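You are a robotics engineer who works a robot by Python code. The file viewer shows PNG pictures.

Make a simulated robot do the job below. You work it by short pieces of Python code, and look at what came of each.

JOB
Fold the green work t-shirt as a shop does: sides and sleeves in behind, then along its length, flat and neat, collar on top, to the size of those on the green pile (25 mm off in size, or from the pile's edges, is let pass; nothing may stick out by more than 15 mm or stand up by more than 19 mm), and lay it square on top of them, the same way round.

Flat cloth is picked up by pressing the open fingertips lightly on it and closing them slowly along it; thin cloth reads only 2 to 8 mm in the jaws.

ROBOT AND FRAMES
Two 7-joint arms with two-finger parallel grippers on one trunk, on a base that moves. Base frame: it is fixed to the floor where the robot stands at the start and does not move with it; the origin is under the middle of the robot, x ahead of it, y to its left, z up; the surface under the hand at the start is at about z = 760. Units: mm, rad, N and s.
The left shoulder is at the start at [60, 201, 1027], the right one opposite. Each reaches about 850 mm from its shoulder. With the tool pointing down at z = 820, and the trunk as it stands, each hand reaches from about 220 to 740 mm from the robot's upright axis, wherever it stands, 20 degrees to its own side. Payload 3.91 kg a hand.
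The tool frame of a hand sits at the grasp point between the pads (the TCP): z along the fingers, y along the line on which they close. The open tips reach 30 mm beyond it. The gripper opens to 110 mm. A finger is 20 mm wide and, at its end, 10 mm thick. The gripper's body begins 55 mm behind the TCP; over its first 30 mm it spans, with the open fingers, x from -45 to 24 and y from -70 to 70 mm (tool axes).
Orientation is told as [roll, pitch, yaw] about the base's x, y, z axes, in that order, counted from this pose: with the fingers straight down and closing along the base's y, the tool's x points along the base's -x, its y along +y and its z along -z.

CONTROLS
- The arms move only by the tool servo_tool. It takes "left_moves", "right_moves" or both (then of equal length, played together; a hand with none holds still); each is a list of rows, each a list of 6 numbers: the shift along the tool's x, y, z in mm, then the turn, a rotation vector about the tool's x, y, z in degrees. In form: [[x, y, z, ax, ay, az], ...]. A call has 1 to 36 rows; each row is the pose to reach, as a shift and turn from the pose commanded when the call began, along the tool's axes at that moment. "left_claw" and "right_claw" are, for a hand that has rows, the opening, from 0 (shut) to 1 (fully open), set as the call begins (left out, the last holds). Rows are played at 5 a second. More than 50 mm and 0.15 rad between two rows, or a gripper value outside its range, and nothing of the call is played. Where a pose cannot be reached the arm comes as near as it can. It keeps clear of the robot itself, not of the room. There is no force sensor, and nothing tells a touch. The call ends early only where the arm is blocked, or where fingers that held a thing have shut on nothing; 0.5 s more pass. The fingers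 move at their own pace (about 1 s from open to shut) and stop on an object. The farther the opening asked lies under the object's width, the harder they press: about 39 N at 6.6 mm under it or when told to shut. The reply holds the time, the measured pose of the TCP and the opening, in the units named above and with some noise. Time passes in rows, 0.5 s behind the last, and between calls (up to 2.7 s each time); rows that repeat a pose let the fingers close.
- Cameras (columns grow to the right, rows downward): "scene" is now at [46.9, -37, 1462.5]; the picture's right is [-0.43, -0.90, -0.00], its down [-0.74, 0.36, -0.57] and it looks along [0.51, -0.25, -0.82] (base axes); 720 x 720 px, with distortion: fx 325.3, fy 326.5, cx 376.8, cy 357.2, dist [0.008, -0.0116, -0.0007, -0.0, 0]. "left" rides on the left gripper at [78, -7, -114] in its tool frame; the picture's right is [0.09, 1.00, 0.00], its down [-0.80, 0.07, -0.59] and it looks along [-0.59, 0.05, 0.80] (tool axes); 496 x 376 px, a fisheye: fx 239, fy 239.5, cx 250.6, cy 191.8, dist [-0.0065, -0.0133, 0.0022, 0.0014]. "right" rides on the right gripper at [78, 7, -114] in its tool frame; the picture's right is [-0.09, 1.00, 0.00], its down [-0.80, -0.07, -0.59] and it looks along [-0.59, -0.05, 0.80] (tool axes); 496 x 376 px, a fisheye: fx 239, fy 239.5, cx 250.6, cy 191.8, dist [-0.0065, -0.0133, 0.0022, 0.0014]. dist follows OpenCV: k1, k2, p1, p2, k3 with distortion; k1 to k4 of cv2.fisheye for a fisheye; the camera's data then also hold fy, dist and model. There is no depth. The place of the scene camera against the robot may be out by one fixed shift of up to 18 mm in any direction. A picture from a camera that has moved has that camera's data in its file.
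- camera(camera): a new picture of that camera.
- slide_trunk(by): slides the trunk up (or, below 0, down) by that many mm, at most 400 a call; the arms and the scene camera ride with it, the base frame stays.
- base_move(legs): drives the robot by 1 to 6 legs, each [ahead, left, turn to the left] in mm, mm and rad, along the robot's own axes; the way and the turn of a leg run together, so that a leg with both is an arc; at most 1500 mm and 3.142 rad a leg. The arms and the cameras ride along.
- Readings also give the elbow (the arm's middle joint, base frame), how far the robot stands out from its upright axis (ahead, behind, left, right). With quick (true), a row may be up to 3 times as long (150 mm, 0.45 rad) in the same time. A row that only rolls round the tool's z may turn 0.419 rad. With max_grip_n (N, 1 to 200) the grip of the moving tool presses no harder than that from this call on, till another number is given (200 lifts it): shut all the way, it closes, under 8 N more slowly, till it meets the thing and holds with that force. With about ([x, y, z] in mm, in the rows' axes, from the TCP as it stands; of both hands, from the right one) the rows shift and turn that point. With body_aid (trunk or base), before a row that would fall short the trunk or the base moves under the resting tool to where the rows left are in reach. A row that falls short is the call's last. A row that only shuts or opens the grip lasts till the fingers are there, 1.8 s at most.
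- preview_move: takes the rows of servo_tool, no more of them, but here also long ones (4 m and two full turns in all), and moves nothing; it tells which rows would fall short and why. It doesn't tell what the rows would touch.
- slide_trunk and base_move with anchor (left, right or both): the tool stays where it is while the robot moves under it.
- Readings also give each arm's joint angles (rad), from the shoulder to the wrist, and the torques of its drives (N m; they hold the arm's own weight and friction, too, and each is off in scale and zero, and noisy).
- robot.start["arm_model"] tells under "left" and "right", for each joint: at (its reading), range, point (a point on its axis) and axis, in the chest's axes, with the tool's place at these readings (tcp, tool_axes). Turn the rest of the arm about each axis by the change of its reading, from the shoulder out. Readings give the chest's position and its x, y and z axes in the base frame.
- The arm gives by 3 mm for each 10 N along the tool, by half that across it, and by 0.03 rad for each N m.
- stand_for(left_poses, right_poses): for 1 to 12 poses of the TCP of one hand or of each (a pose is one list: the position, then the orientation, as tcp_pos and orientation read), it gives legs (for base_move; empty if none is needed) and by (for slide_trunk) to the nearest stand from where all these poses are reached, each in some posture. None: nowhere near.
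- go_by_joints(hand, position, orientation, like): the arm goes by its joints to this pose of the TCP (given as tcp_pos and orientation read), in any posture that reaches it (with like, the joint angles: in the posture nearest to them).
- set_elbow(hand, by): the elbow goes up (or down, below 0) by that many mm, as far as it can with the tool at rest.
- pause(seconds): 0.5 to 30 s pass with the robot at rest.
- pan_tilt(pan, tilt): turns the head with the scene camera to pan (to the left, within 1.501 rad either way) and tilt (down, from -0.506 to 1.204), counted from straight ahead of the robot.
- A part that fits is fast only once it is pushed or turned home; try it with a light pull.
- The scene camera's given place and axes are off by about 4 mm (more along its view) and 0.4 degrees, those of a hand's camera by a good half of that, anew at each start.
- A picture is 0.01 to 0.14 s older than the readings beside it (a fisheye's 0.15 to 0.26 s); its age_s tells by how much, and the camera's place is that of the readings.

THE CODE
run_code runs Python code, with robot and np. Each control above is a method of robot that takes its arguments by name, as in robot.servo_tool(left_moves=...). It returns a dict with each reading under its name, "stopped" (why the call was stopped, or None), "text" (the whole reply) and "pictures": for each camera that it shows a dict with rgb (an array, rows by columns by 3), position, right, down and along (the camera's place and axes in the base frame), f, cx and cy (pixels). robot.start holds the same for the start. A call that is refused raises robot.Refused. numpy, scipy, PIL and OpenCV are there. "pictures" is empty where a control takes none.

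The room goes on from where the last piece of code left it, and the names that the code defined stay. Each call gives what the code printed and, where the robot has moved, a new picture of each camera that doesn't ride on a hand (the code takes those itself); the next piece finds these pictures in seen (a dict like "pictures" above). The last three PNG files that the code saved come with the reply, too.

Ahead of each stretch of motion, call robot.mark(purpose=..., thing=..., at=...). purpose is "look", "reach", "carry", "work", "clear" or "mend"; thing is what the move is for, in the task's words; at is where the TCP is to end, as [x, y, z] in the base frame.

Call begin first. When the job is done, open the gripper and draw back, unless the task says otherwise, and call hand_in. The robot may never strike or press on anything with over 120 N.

Request:
begin()

```text
The code runs in /workdir/runs/start0.
clock: 0.0
left_tcp_pos: [513.7, 14.3, 992.3]
left_orientation: [0.002, 0.0, 0.0]
left_finger_gap: 110.0
left_joint angles: [-0.539, 0.766, -0.106, 1.299, -0.253, 1.248, 0.559]
left_joint torques: [-2.7, -14.26, 1.46, -5.08, 0.2, -0.05, -0.05]
left_elbow: [261.0, 172.0, 1297.0]
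right_tcp_pos: [339.6, -386.4, 1098.6]
right_orientation: [0.002, 0.0, 0.0]
right_finger_gap: 110.0
right_joint angles: [0.258, -0.07, -0.014, 1.682, -0.34, 1.438, -0.243]
right_joint torques: [-1.65, -7.07, 2.91, -5.23, 0.08, 0.11, 0.0]
right_elbow: [37.0, -311.0, 1346.0]
trunk travel left (down, up): [-471.0, 119.0]
robot x, y, heading: [0.7, -1.9, 0.001]
stands out: [560.0, 290.0, 300.0, 460.0]
chest position: [1.6, -0.9, 1026.7]
chest axes: [[1.0, 0.0, -0.0016], [0.0, 1.0, 0.0009], [0.0016, -0.0009, 1.0]]
head pan, tilt: [-0.447, 0.967]
at 0 s; pictures: scene
```

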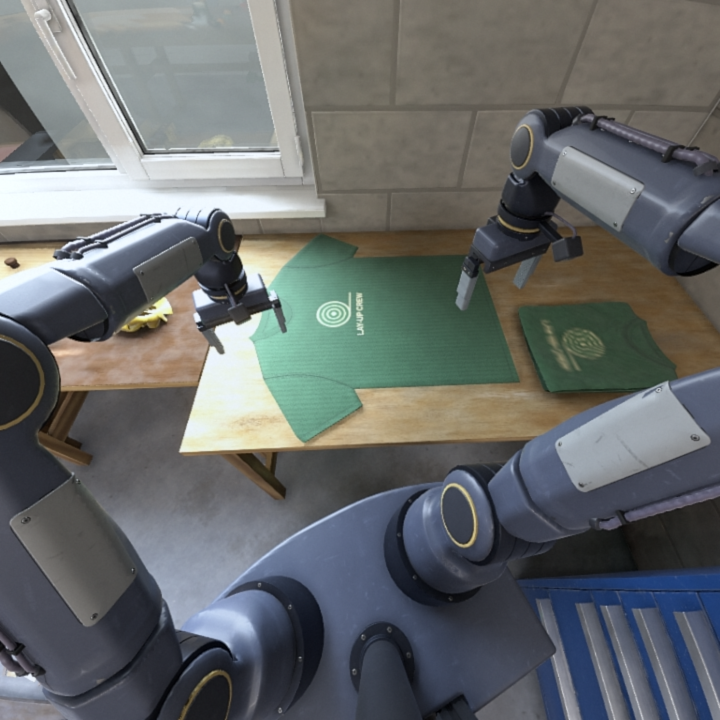

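```python
import cv2, json
from PIL import Image
print(robot.start.keys())
print(robot.start['arm_model'])
r = robot.camera(camera='scene')
p = r['pictures']['scene']
print({k:v for k,v in p.items() if k!='rgb'})
S0=p
Image.fromarray(p['rgb']).resize((1440,1440),Image.LANCZOS).save('s0.png')
L0=robot.camera(camera='left')['pictures']['left']
R0=robot.camera(camera='right')['pictures']['right']
print({k:v for k,v in L0.items() if k!='rgb'})
Image.fromarray(np.hstack([L0['rgb'],R0['rgb']])).resize((1984,752),Image.LANCZOS).save('h0.png')
```

```text
dict_keys(['stopped', 'text', 'clock', 'left_tcp_pos', 'left_orientation', 'left_finger_gap', 'left_joint angles', 'left_joint torques', 'left_elbow', 'right_tcp_pos', 'right_orientation', 'right_finger_gap', 'right_joint angles', 'right_joint torques', 'right_elbow', 'trunk travel left (down, up)', 'robot x, y, heading', 'stands out', 'chest position', 'chest axes', 'head pan, tilt', 'pictures', 'arm_model'])
{'left': {'at': [-0.54018, 0.76568, -0.10629, 1.29835, -0.25307, 1.24774, 0.55781], 'range': [[-2.25147, 2.25147], [-1.46608, 2.05949], [-2.56563, 2.56563], [0.03491, 2.6529], [-2.86234, 2.86234], [-2.00713, 2.00713], [-3.00197, 3.00197]], 'point': [[58.6, 147.0, -151.0], [58.4, 202.3, 0.1], [118.5, 193.5, 81.3], [258.8, 172.9, 270.7], [339.2, 122.8, 239.3], [510.0, 16.1, 172.4], [510.2, 16.1, 102.4]], 'axis': [[-0.0015, 0.3437, 0.9391], [0.5147, 0.8054, -0.294], [-0.5931, 0.0868, -0.8005], [0.4461, 0.863, -0.2369], [-0.8051, 0.5026, 0.3149], [0.5298, 0.8481, 0.0008], [-0.0027, 0.0007, 1.0]], 'slides': [False, False, False, False, False, False, False], 'tcp': [510.6, 16.0, -32.6], 'tool_axes': [[-1.0, 0.0005, -0.0027], [0.0005, 1.0, -0.0007], [0.0027, -0.0007, -1.0]]}, 'right': {'at': [0.25779, -0.06999, -0.01414, 1.6825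, -0.33999, 1.43763, -0.24208], 'range': [[-2.25147, 2.25147], [-1.46608, 2.05949], [-2.56563, 2.56563], [0.03491, 2.6529], [-2.86234, 2.86234], [-2.00713, 2.00713], [-3.00197, 3.00197]], 'point': [[58.6, -145.5, -150.7], [58.4, -200.5, 0.5], [51.4, -233.4, 96.1], [35.0, -310.2, 319.4], [131.1, -333.9, 306.4], [335.4, -384.4, 278.9], [335.6, -384.4, 208.9]], 'axis': [[0.0015, 0.3421, -0.9397], [0.2544, 0.9086, 0.3312], [-0.0691, -0.3245, 0.9434], [0.268, 0.9048, 0.3309], [0.9627, -0.2378, -0.1295], [0.2398, 0.9708, 0.0002], [0.0033, -0.0006, -1.0]], 'slides': [False, False, False, False, False, False, False], 'tcp': [336.0, -384.5, 73.9], 'tool_axes': [[-1.0, 0.0002, -0.0033], [0.0002, 1.0, -0.0006], [0.0033, -0.0006, -1.0]]}}
{'position': array([  46.9,  -37. , 1462.5]), 'right': array([-4.326e-01, -9.016e-01, -1.000e-04]), 'down': array([-0.7426,  0.3564, -0.567 ]), 'along': array([ 0.5112, -0.2452, -0.8237]), 'f': 325.3, 'cx': 376.8, 'cy': 357.2, 'fy': 326.5, 'dist': array([ 0.008 , -0.0116, -0.0007, -0.    ,  0.    ]), 'model': 'radial', 'age_s': 0.072}
{'position': array([ 436.2,    8.3, 1106. ]), 'right': array([-8.820e-02,  9.961e-01,  6.000e-04]), 'down': array([0.8011, 0.0705, 0.5944]), 'along': array([ 0.5921,  0.053 , -0.8041]), 'f': 239.0, 'cx': 250.6, 'cy': 191.8, 'fy': 239.5, 'dist': array([-0.0065, -0.0133,  0.0022,  0.0014]), 'model': 'fisheye', 'age_s': 0.245}
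at 0 s; pictures: s0.png, h0.png
```

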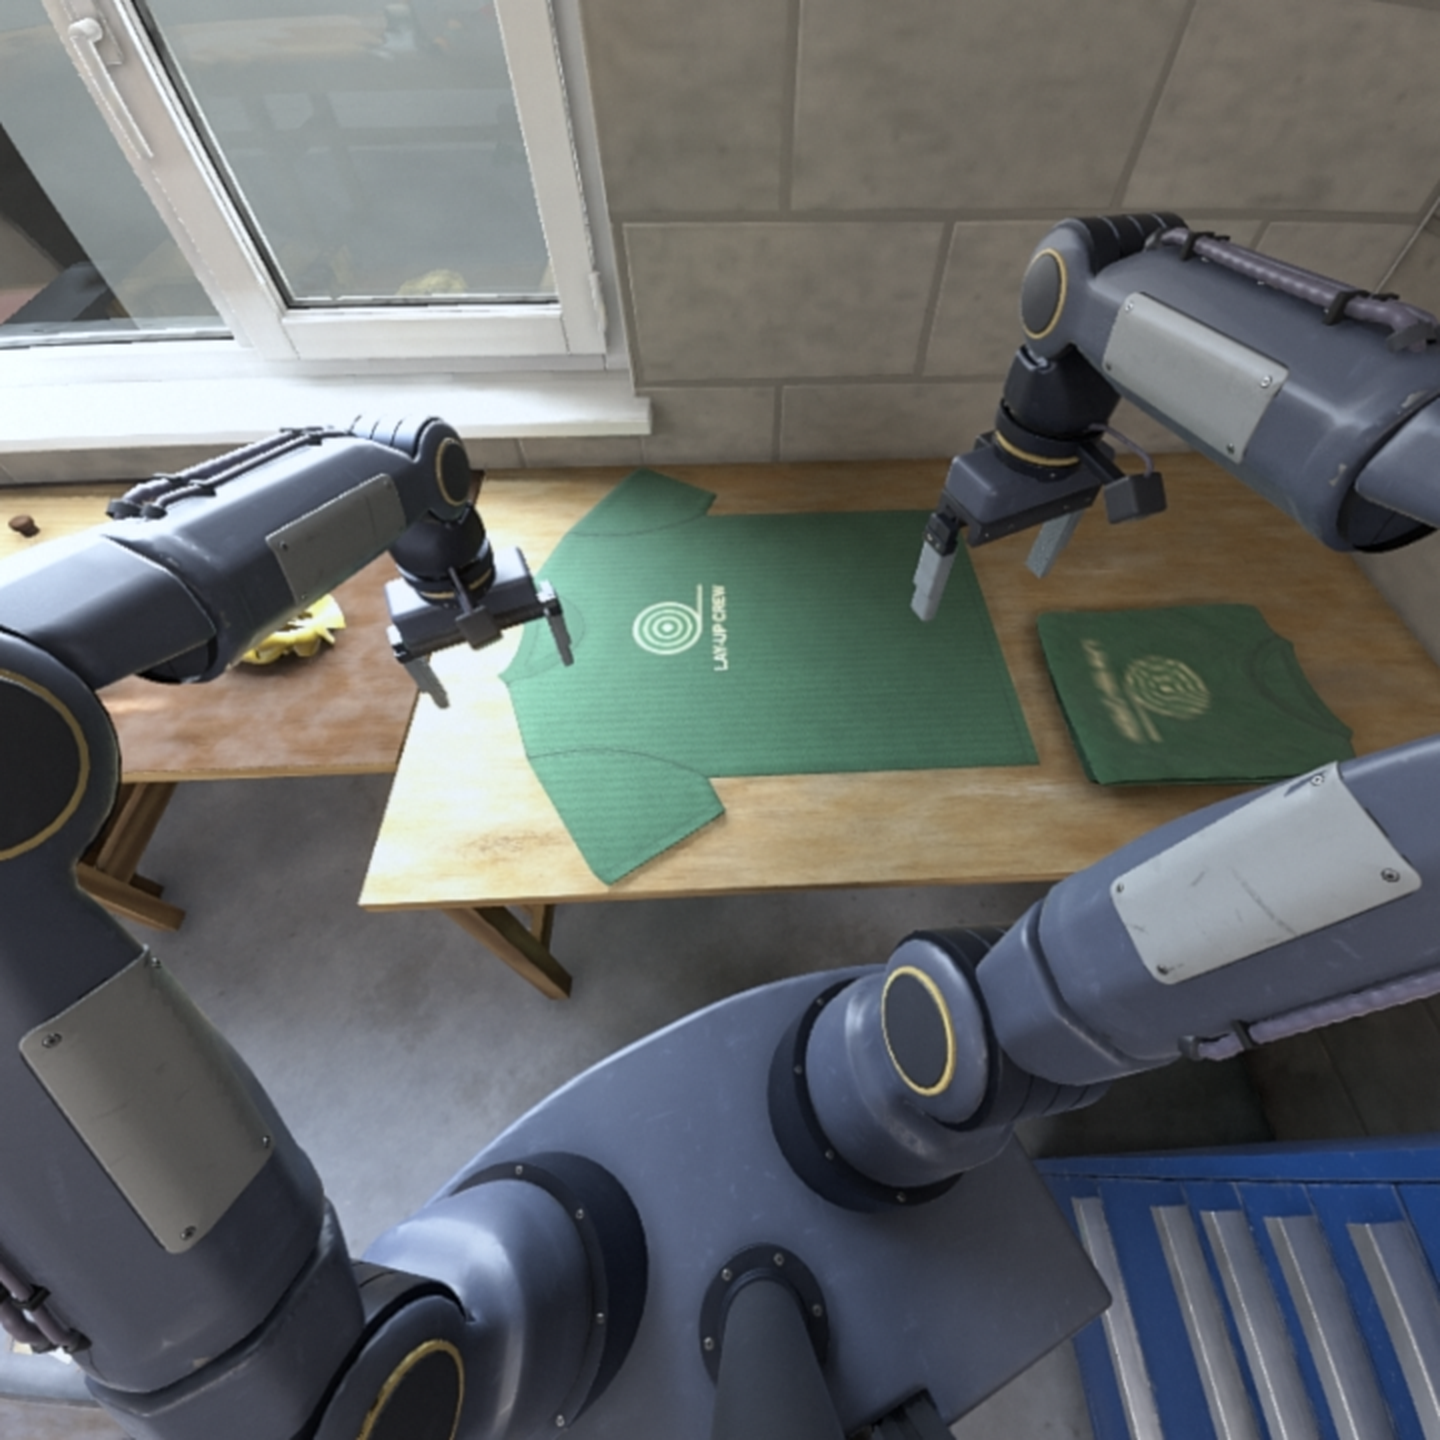

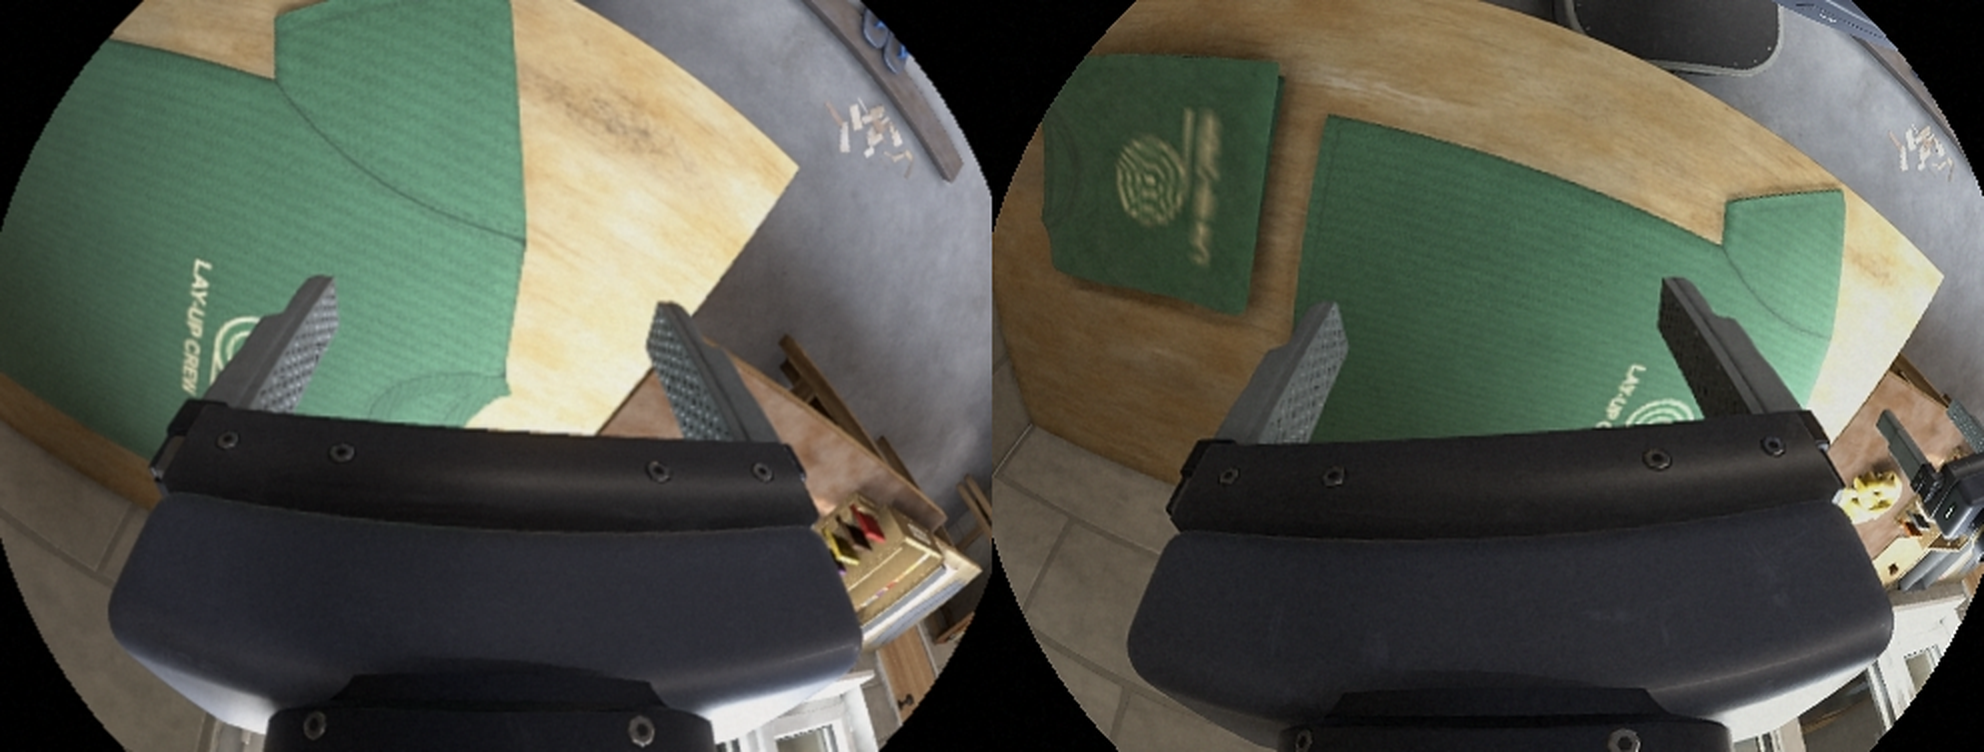

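```python
def proj(p, P):
    P=np.asarray(P,float); sh=P.shape[:-1]; P=P.reshape(-1,3)
    d=P-p['position']
    x=d@p['right']; y=d@p['down']; z=d@p['along']
    k=p['dist']
    if p['model']=='fisheye':
        r=np.hypot(x,y); th=np.arctan2(r,z)
        thd=th*(1+k[0]*th**2+k[1]*th**4+k[2]*th**6+k[3]*th**8)
        s=thd/np.maximum(r,1e-9)
        u=p['f']*x*s+p['cx']; v=p['fy']*y*s+p['cy']
        bad=th>1.3
    else:
        zz=np.where(z>1,z,1)
        a=x/zz;b=y/zz;r2=a*a+b*b
        rad=1+k[0]*r2+k[1]*r2**2+k[4]*r2**3
        u=p['f']*(a*rad+2*k[2]*a*b+k[3]*(r2+2*a*a))+p['cx']
        v=p['fy']*(b*rad+k[2]*(r2+2*b*b)+2*k[3]*a*b)+p['cy']
        bad=(z<=1)|(r2>3)
    u=np.where(bad,-10,u);v=np.where(bad,-10,v)
    return np.stack([u,v],-1).reshape(sh+(2,))
def ray(p,u,v):
    K=np.array([[p['f'],0,p['cx']],[0,p['fy'],p['cy']],[0,0,1.]])
    pt=np.array([[[u,v]]],float)
    if p['model']=='fisheye': q=cv2.fisheye.undistortPoints(pt,K,np.array(p['dist'],float))[0,0]
    else: q=cv2.undistortPoints(pt,K,np.array(p['dist'],float))[0,0]
    d=q[0]*p['right']+q[1]*p['down']+p['along']
    return d/np.linalg.norm(d)
def onz(p,u,v,z):
    d=ray(p,u,v); t=(z-p['position'][2])/d[2]
    return p['position']+t*d
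def tri(obs):
    A=np.zeros((3,3));b=np.zeros(3)
    for p,u,v in obs:
        d=ray(p,u,v);M=np.eye(3)-np.outer(d,d);A+=M;b+=M@p['position']
    X=np.linalg.solve(A,b)
    return X,[np.linalg.norm(np.cross(X-p['position'],ray(p,u,v))) for p,u,v in obs]
def top(p,z,x0,x1,y0,y1,s=1.0,grid=50):
    # up = +x, left = +y
    xs=x1-np.arange(int((x1-x0)*s))/s; ys=y1-np.arange(int((y1-y0)*s))/s
    X,Y=np.meshgrid(xs,ys,indexing='ij')
    uv=proj(p,np.stack([X,Y,np.full_like(X,z)],-1)).astype(np.float32)
    im=cv2.remap(p['rgb'],uv[...,0],uv[...,1],cv2.INTER_CUBIC)
    if grid:
        ov=im.copy()
        for x in np.arange(np.ceil(x0/grid)*grid,x1,grid):
            r=int((x1-x)*s); cv2.line(ov,(0,r),(im.shape[1],r),(255,255,255),1)
        for y in np.arange(np.ceil(y0/grid)*grid,y1,grid):
            c=int((y1-y)*s); cv2.line(ov,(c,0),(c,im.shape[0]),(255,255,255),1)
        im=cv2.addWeighted(im,0.8,ov,0.2,0)
        for x in np.arange(np.ceil(x0/100)*100,x1,100):
            cv2.putText(im,str(int(x)),(2,int((x1-x)*s)+4),0,0.45,(255,0,0),1)
        for y in np.arange(np.ceil(y0/100)*100,y1,100):
            cv2.putText(im,str(int(y)),(int((y1-y)*s)-15,12),0,0.45,(255,0,0),1)
    return im
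Image.fromarray(top(S0,760,-200,1100,-1100,400,1.0)).save('t0.png')
Image.fromarray(top(L0,760,200,900,-500,300,1.5)).save('t1.png')
Image.fromarray(top(R0,760,-50,750,-1000,100,1.3)).save('t2.png')
```

```text
at 0 s; pictures: t0.png, t1.png, t2.png
```

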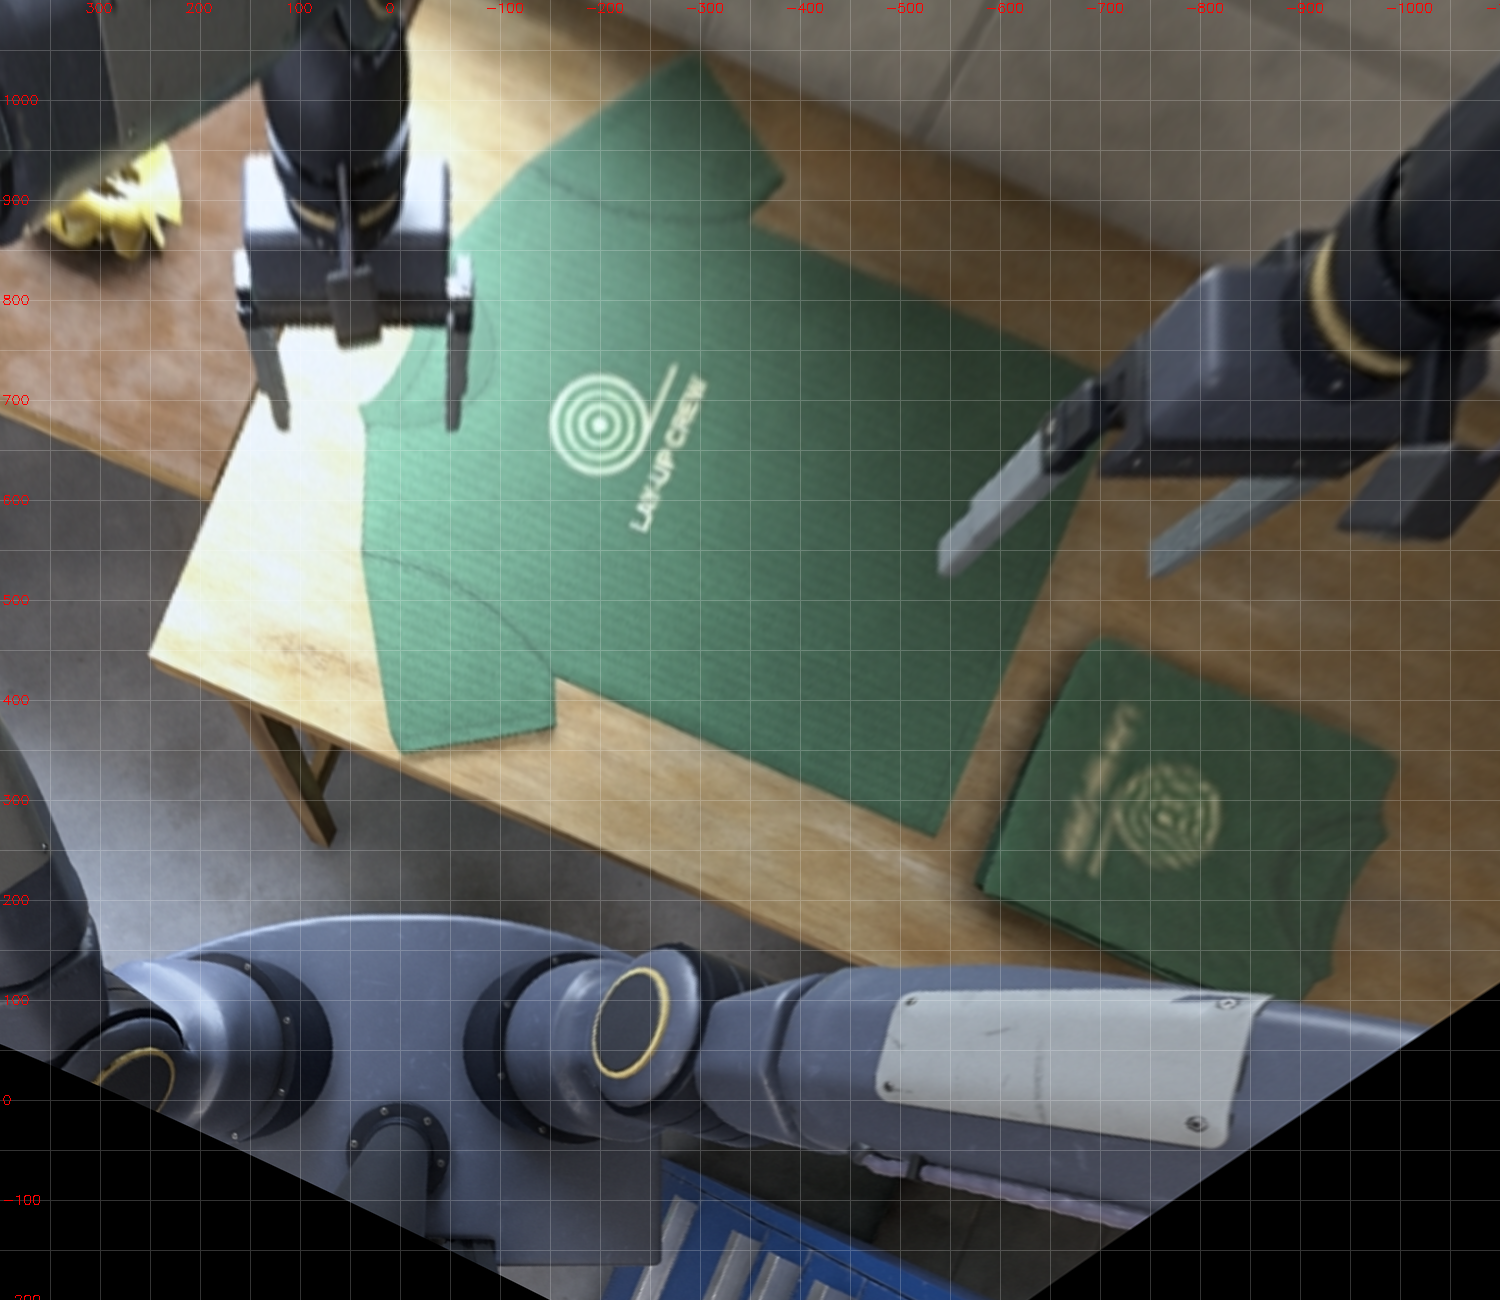

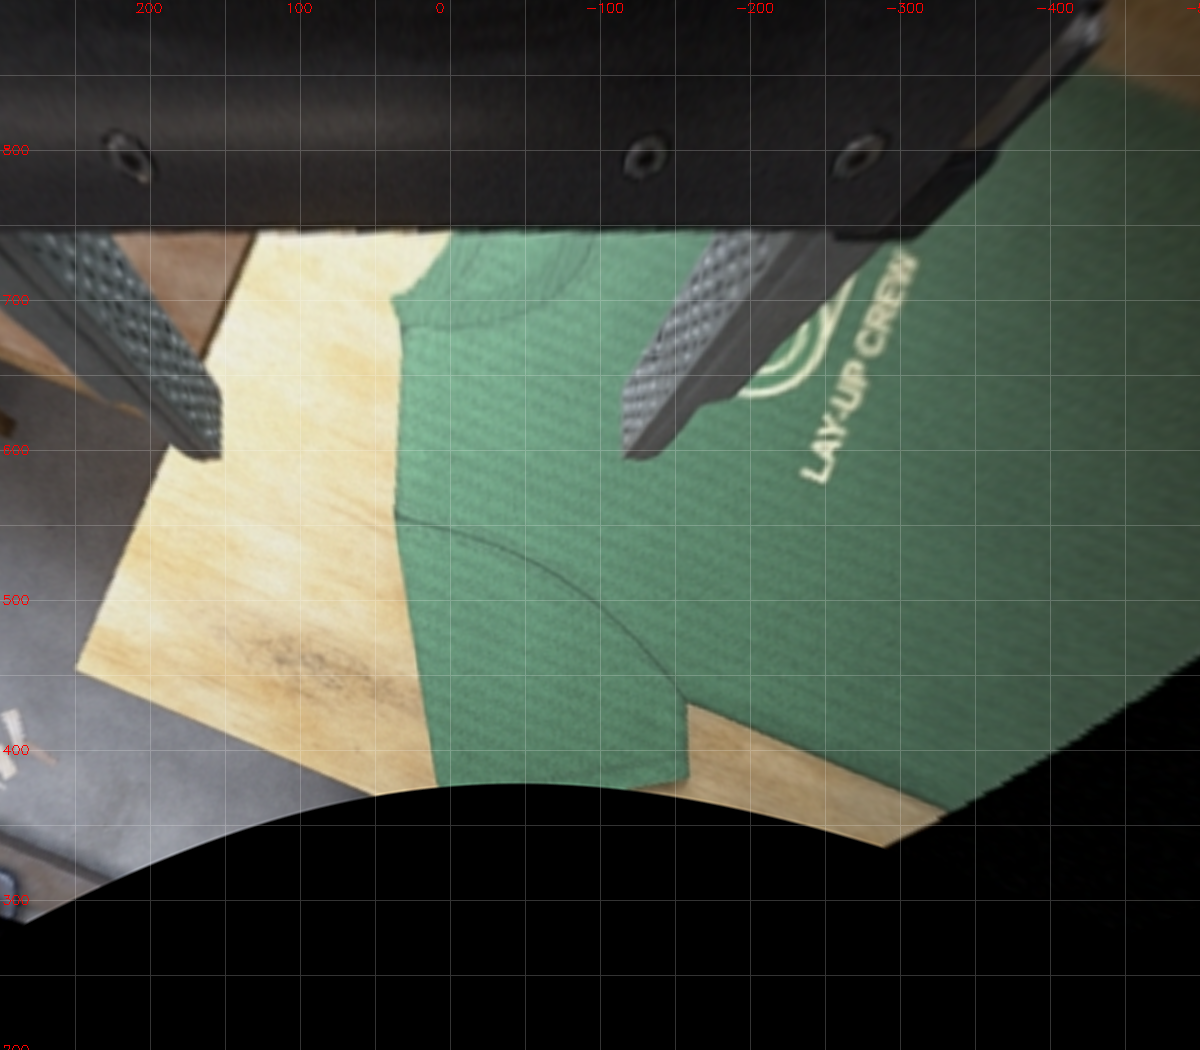

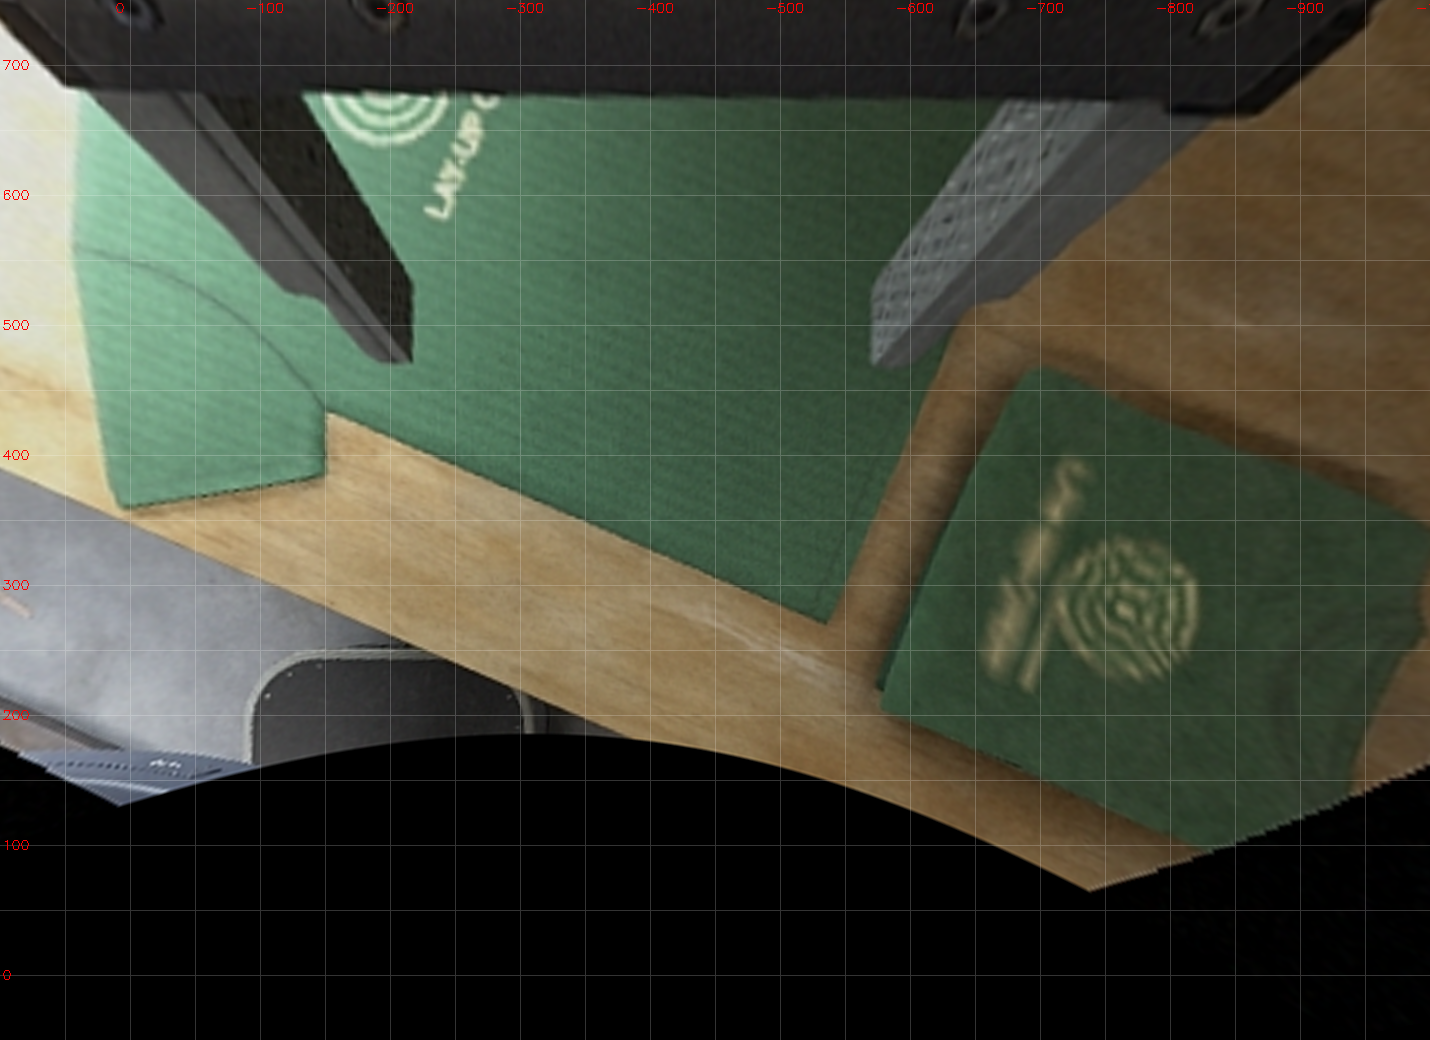

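```python
def crop(p,u0,v0,u1,v1,k,gain=1.0):
    im=cv2.resize(p['rgb'][v0:v1,u0:u1],None,fx=k,fy=k,interpolation=cv2.INTER_CUBIC)
    return np.clip(im*gain,0,255).astype(np.uint8)
def avg(cam,n=6):
    ps=[robot.camera(camera=cam)['pictures'][cam] for _ in range(n)]
    q=dict(ps[-1]); q['rgb']=np.mean([p['rgb'] for p in ps],0).astype(np.uint8)
    for k in ['position','right','down','along']: q[k]=np.mean([p[k] for p in ps],0)
    return q
S0=avg('scene');L0=avg('left');R0=avg('right')
TH=np.radians(-21.8)
U=np.array([np.cos(TH),np.sin(TH),0]);V=np.array([-np.sin(TH),np.cos(TH),0]);Z=np.array([0,0,1.])
def W(u,v,z): return u*U+v*V+z*Z
def T(P): P=np.asarray(P,float); return np.array([P@U,P@V,P@Z]).T
def topt(p,z,u0,u1,v0,v1,s=1.0,grid=50,gain=1.0):
    us=u1-np.arange(int((u1-u0)*s))/s; vs=v1-np.arange(int((v1-v0)*s))/s
    A,B=np.meshgrid(us,vs,indexing='ij')
    uv=proj(p,A[...,None]*U+B[...,None]*V+z*Z).astype(np.float32)
    im=cv2.remap(p['rgb'],uv[...,0],uv[...,1],cv2.INTER_CUBIC)
    im=np.clip(im*float(gain),0,255).astype(np.uint8)
    if grid:
        ov=im.copy()
        for x in np.arange(np.ceil(u0/grid)*grid,u1,grid):
            r=int(round((u1-x)*s)); cv2.line(ov,(0,r),(im.shape[1],r),(255,255,255),1)
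        for y in np.arange(np.ceil(v0/grid)*grid,v1,grid):
            c=int(round((v1-y)*s)); cv2.line(ov,(c,0),(c,im.shape[0]),(255,255,255),1)
        im=cv2.addWeighted(im,0.8,ov,0.2,0)
        st=100 if s<2 else 50
        for x in np.arange(np.ceil(u0/st)*st,u1,st):
            cv2.putText(im,str(int(x)),(2,int((u1-x)*s)+4),0,0.45,(255,0,0),1)
        for y in np.arange(np.ceil(v0/st)*st,v1,st):
            cv2.putText(im,str(int(y)),(int((v1-y)*s)-15,12),0,0.45,(255,0,0),1)
    return im
def save(im,n): Image.fromarray(im).save(n)
save(topt(S0,760,250,1200,-1050,450,1.2),'a.png')
save(np.hstack([crop(S0,500,285,700,405,5,1.6),crop(S0,230,260,380,380,5,0.9)]),'b.png')
save(np.hstack([crop(R0,10,10,190,180,5,1.6),crop(L0,130,100,310,270,5,1.0)]),'c.png')
```

```text
at 0 s; pictures: a.png, b.png, c.png
```

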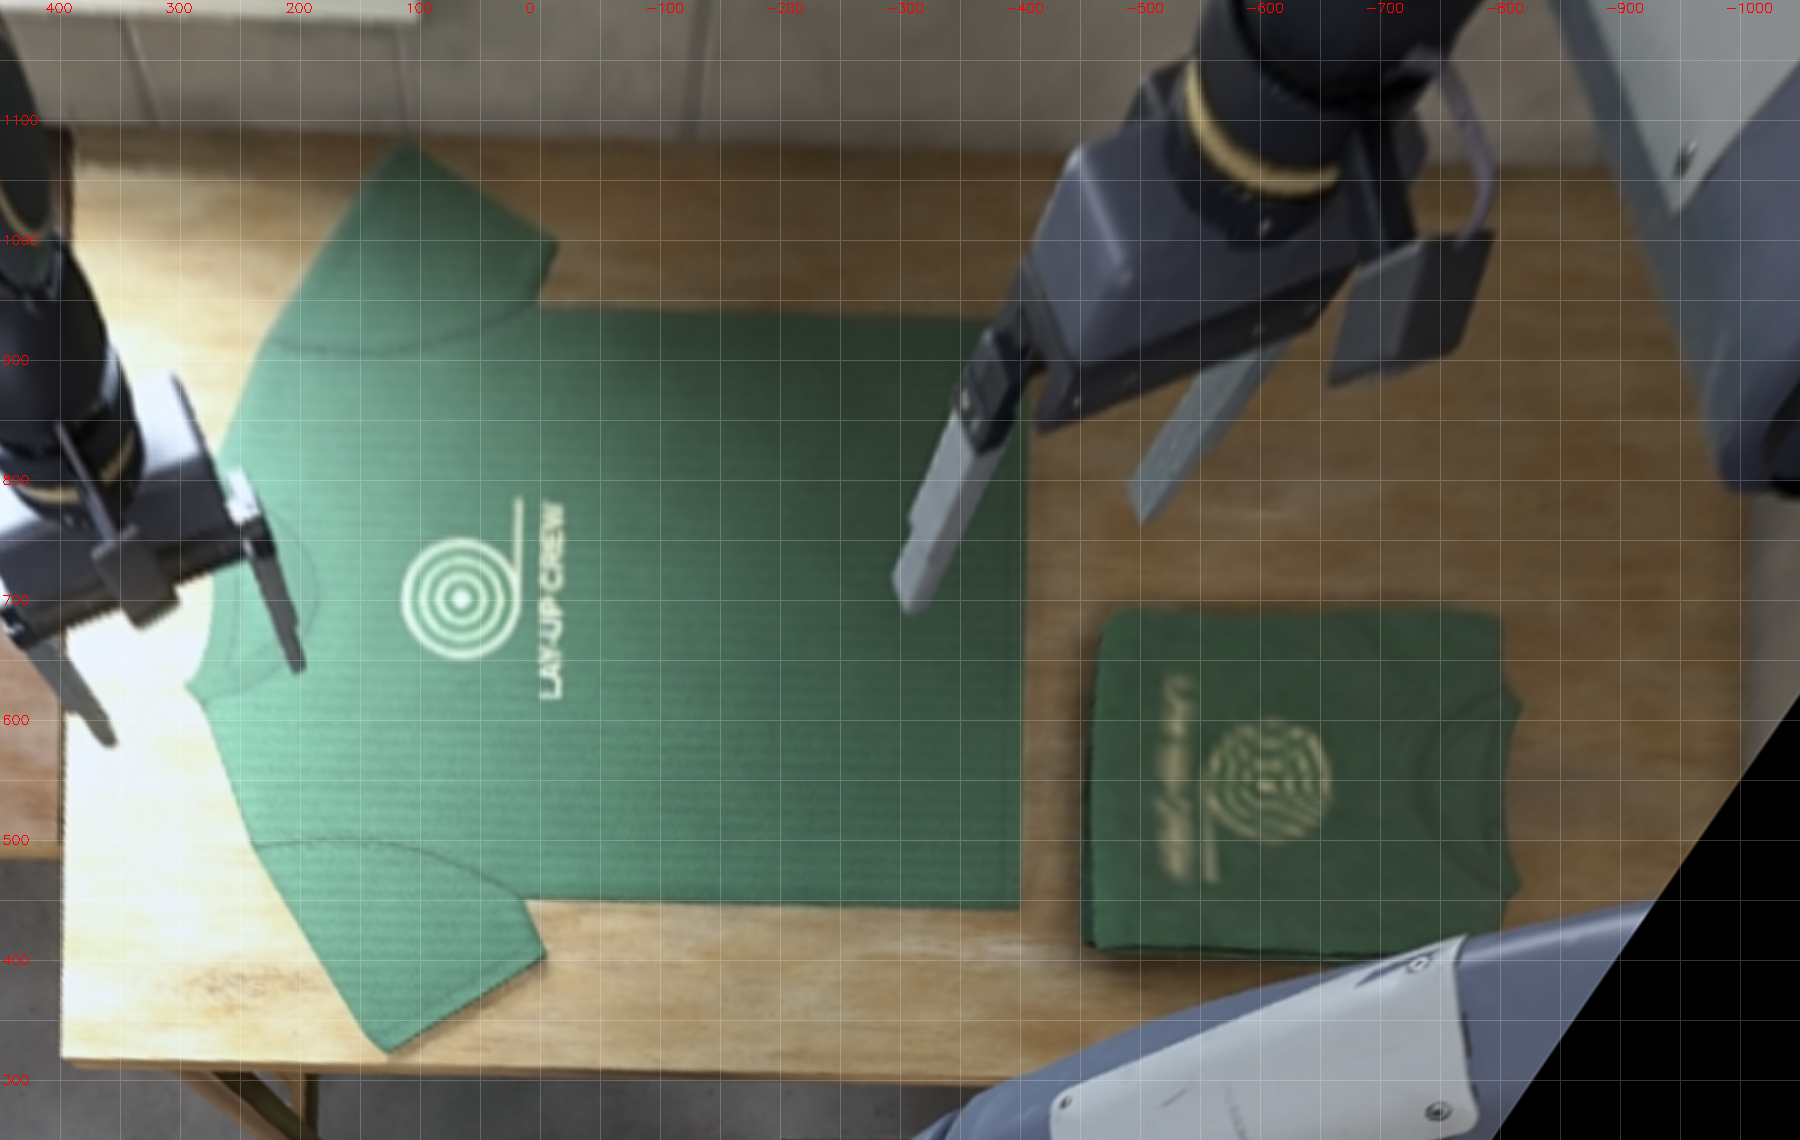

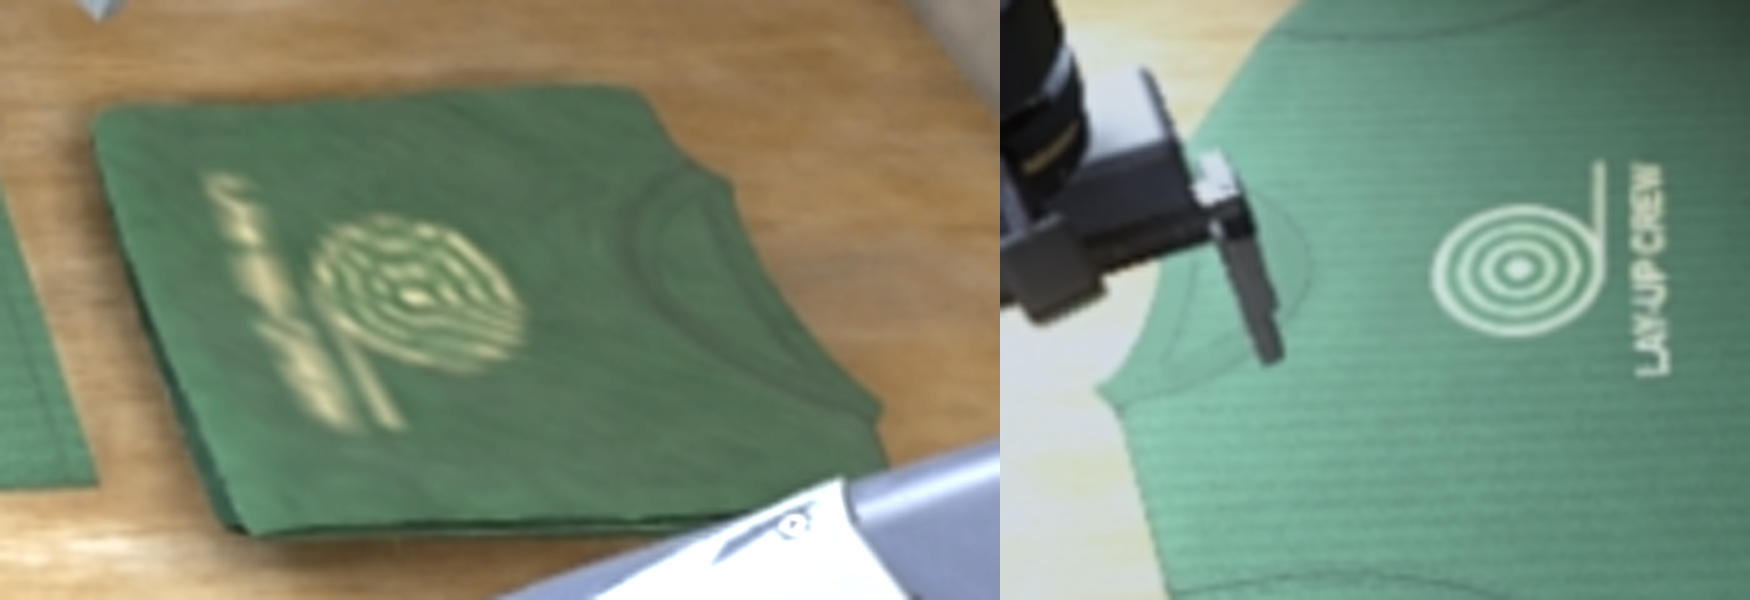

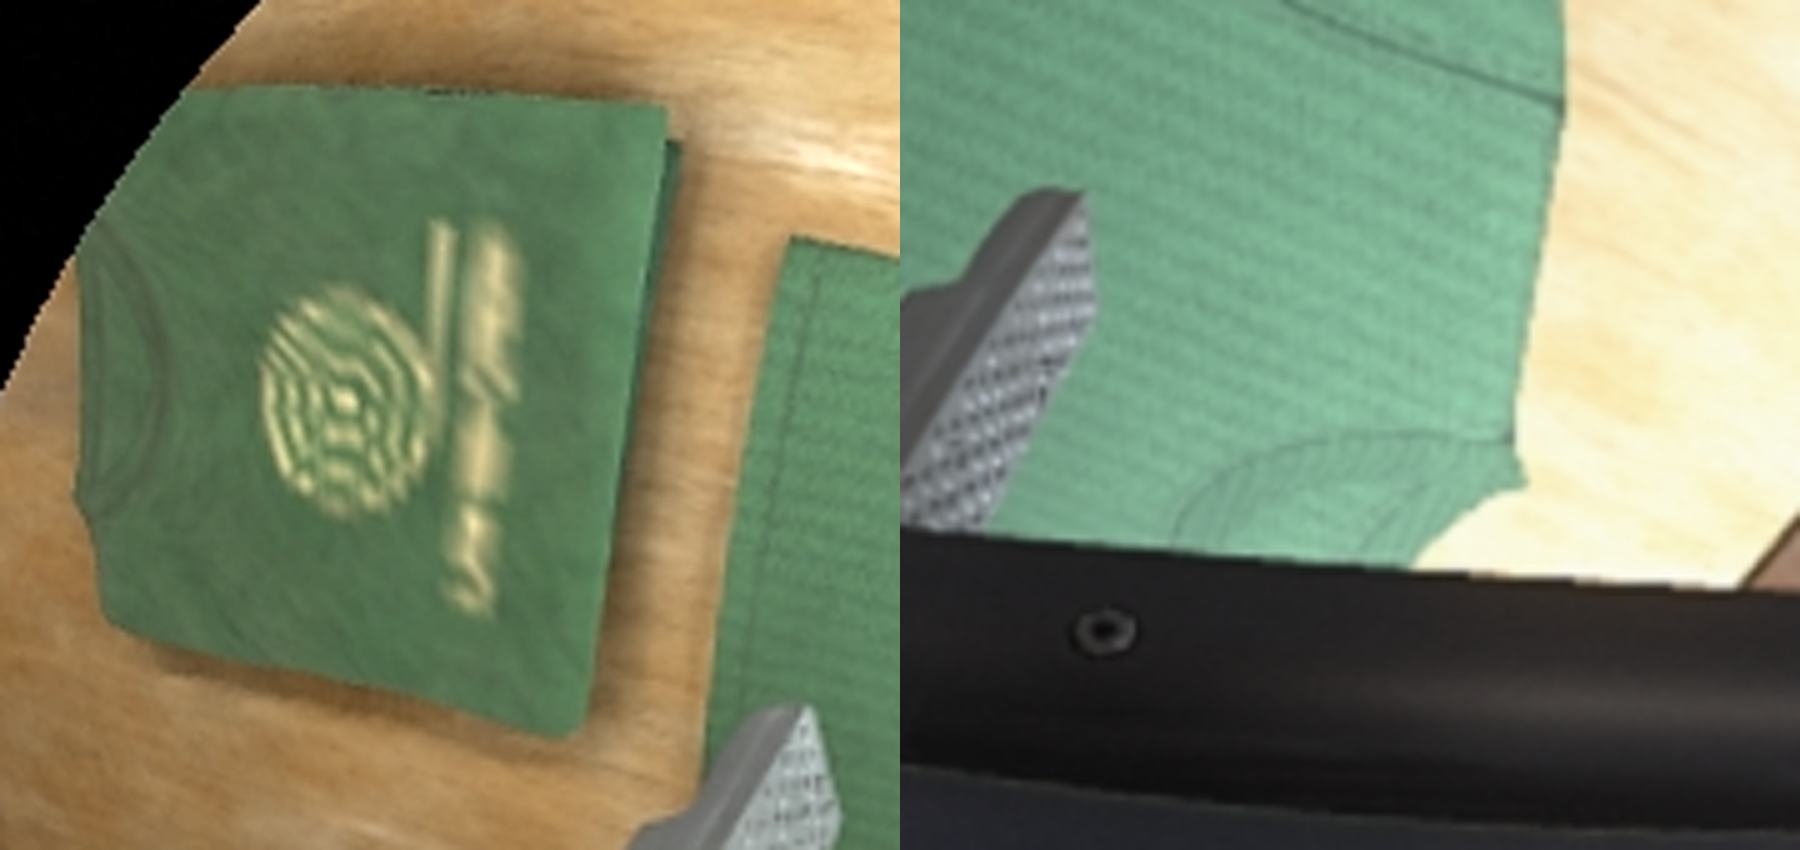

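```python
TH=np.radians(-23.1)
U=np.array([np.cos(TH),np.sin(TH),0]);V=np.array([-np.sin(TH),np.cos(TH),0])
from scipy.optimize import least_squares
def gray(im): return cv2.cvtColor(im,cv2.COLOR_RGB2GRAY).astype(np.float32)
def match(pa,pb,u,v,z=760,h=35,s=2,m=22):
    a=gray(topt(pa,z,u-h,u+h,v-h,v+h,s,0)); b=gray(topt(pb,z,u-h-m,u+h+m,v-h-m,v+h+m,s,0))
    a=cv2.GaussianBlur(a,(0,0),2);b=cv2.GaussianBlur(b,(0,0),2)
    r=cv2.matchTemplate(b,a,cv2.TM_CCOEFF_NORMED); i,j=np.unravel_index(r.argmax(),r.shape)
    du=-(i/s-m);dv=-(j/s-m)
    return proj(pa,W(u,v,z)),proj(pb,W(u+du,v+dv,z)),r.max(),du,dv
for nm,(u,v) in dict(armpit=(460,20),corner=(325,400),shoulder=(500,245),text=(640,0)).items():
    a,b,c,du,dv=match(L0,R0,u,v,h=25)
    X,e=tri([(L0,*a),(R0,*b)]); print(nm,'LR',round(c,2),du,dv,T(X).round(1),np.round(e,1))
    a,b,c,du,dv=match(L0,S0,u,v,h=25)
    X,e=tri([(L0,*a),(S0,*b)]); print(nm,'LS',round(c,2),du,dv,T(X).round(1),np.round(e,1))
for nm,(u,v) in dict(armpit=(460,20),hem=(455,-385),sleeve=(335,135),pilelogo=(560,-595)).items():
    a,b,c,du,dv=match(R0,S0,u,v,h=25 if nm!='pilelogo' else 60,m=30)
    X,e=tri([(R0,*a),(S0,*b)]); print(nm,'RS',round(c,2),du,dv,T(X).round(1),np.round(e,1))
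save(topt(R0,760,250,900,-900,450,1.3,gain=1.3),'a.png')
save(topt(L0,760,250,900,-400,450,1.6),'b.png')
save(topt(S0,0,-600,900,-1300,1000,0.7,100,gain=1.3),'c.png')
```

```text
armpit LR 0.96 -0.5 7.5 [458.6  23.3 767.1] [0.1 0.1]
armpit LS 0.98 -9.0 -0.5 [459.   18.2 751.1] [3.2 3.2]
corner LR 0.99 0.5 12.0 [327.8 390.8 774.5] [0.2 0.2]
corner LS 0.99 -10.0 -1.5 [321.4 409.7 743. ] [1. 1.]
shoulder LR 0.97 1.5 8.0 [498.5 243.6 768.3] [0.9 0.9]
shoulder LS 0.99 -8.5 -2.0 [506.3 250.5 736.9] [1.2 1.2]
text LR 0.98 -0.0 7.5 [635.7   3.5 766.9] [0.4 0.4]
text LS 0.96 -10.5 0.5 [637.8  -0.  756.1] [4.1 4.1]
armpit RS 0.97 -8.5 -8.0 [455.6  14.8 761.7] [5.3 5.3]
hem RS 0.99 -7.5 -1.5 [ 455.9 -391.4  746.3] [2.4 2.4]
sleeve RS 0.74 -8.0 -12.0 [331.1 126.4 763.5] [6.3 6.3]
pilelogo RS 0.91 1.5 1.0 [ 558.2 -590.7  764.8] [0.5 0.5]
at 0 s; pictures: a.png, b.png, c.png
```

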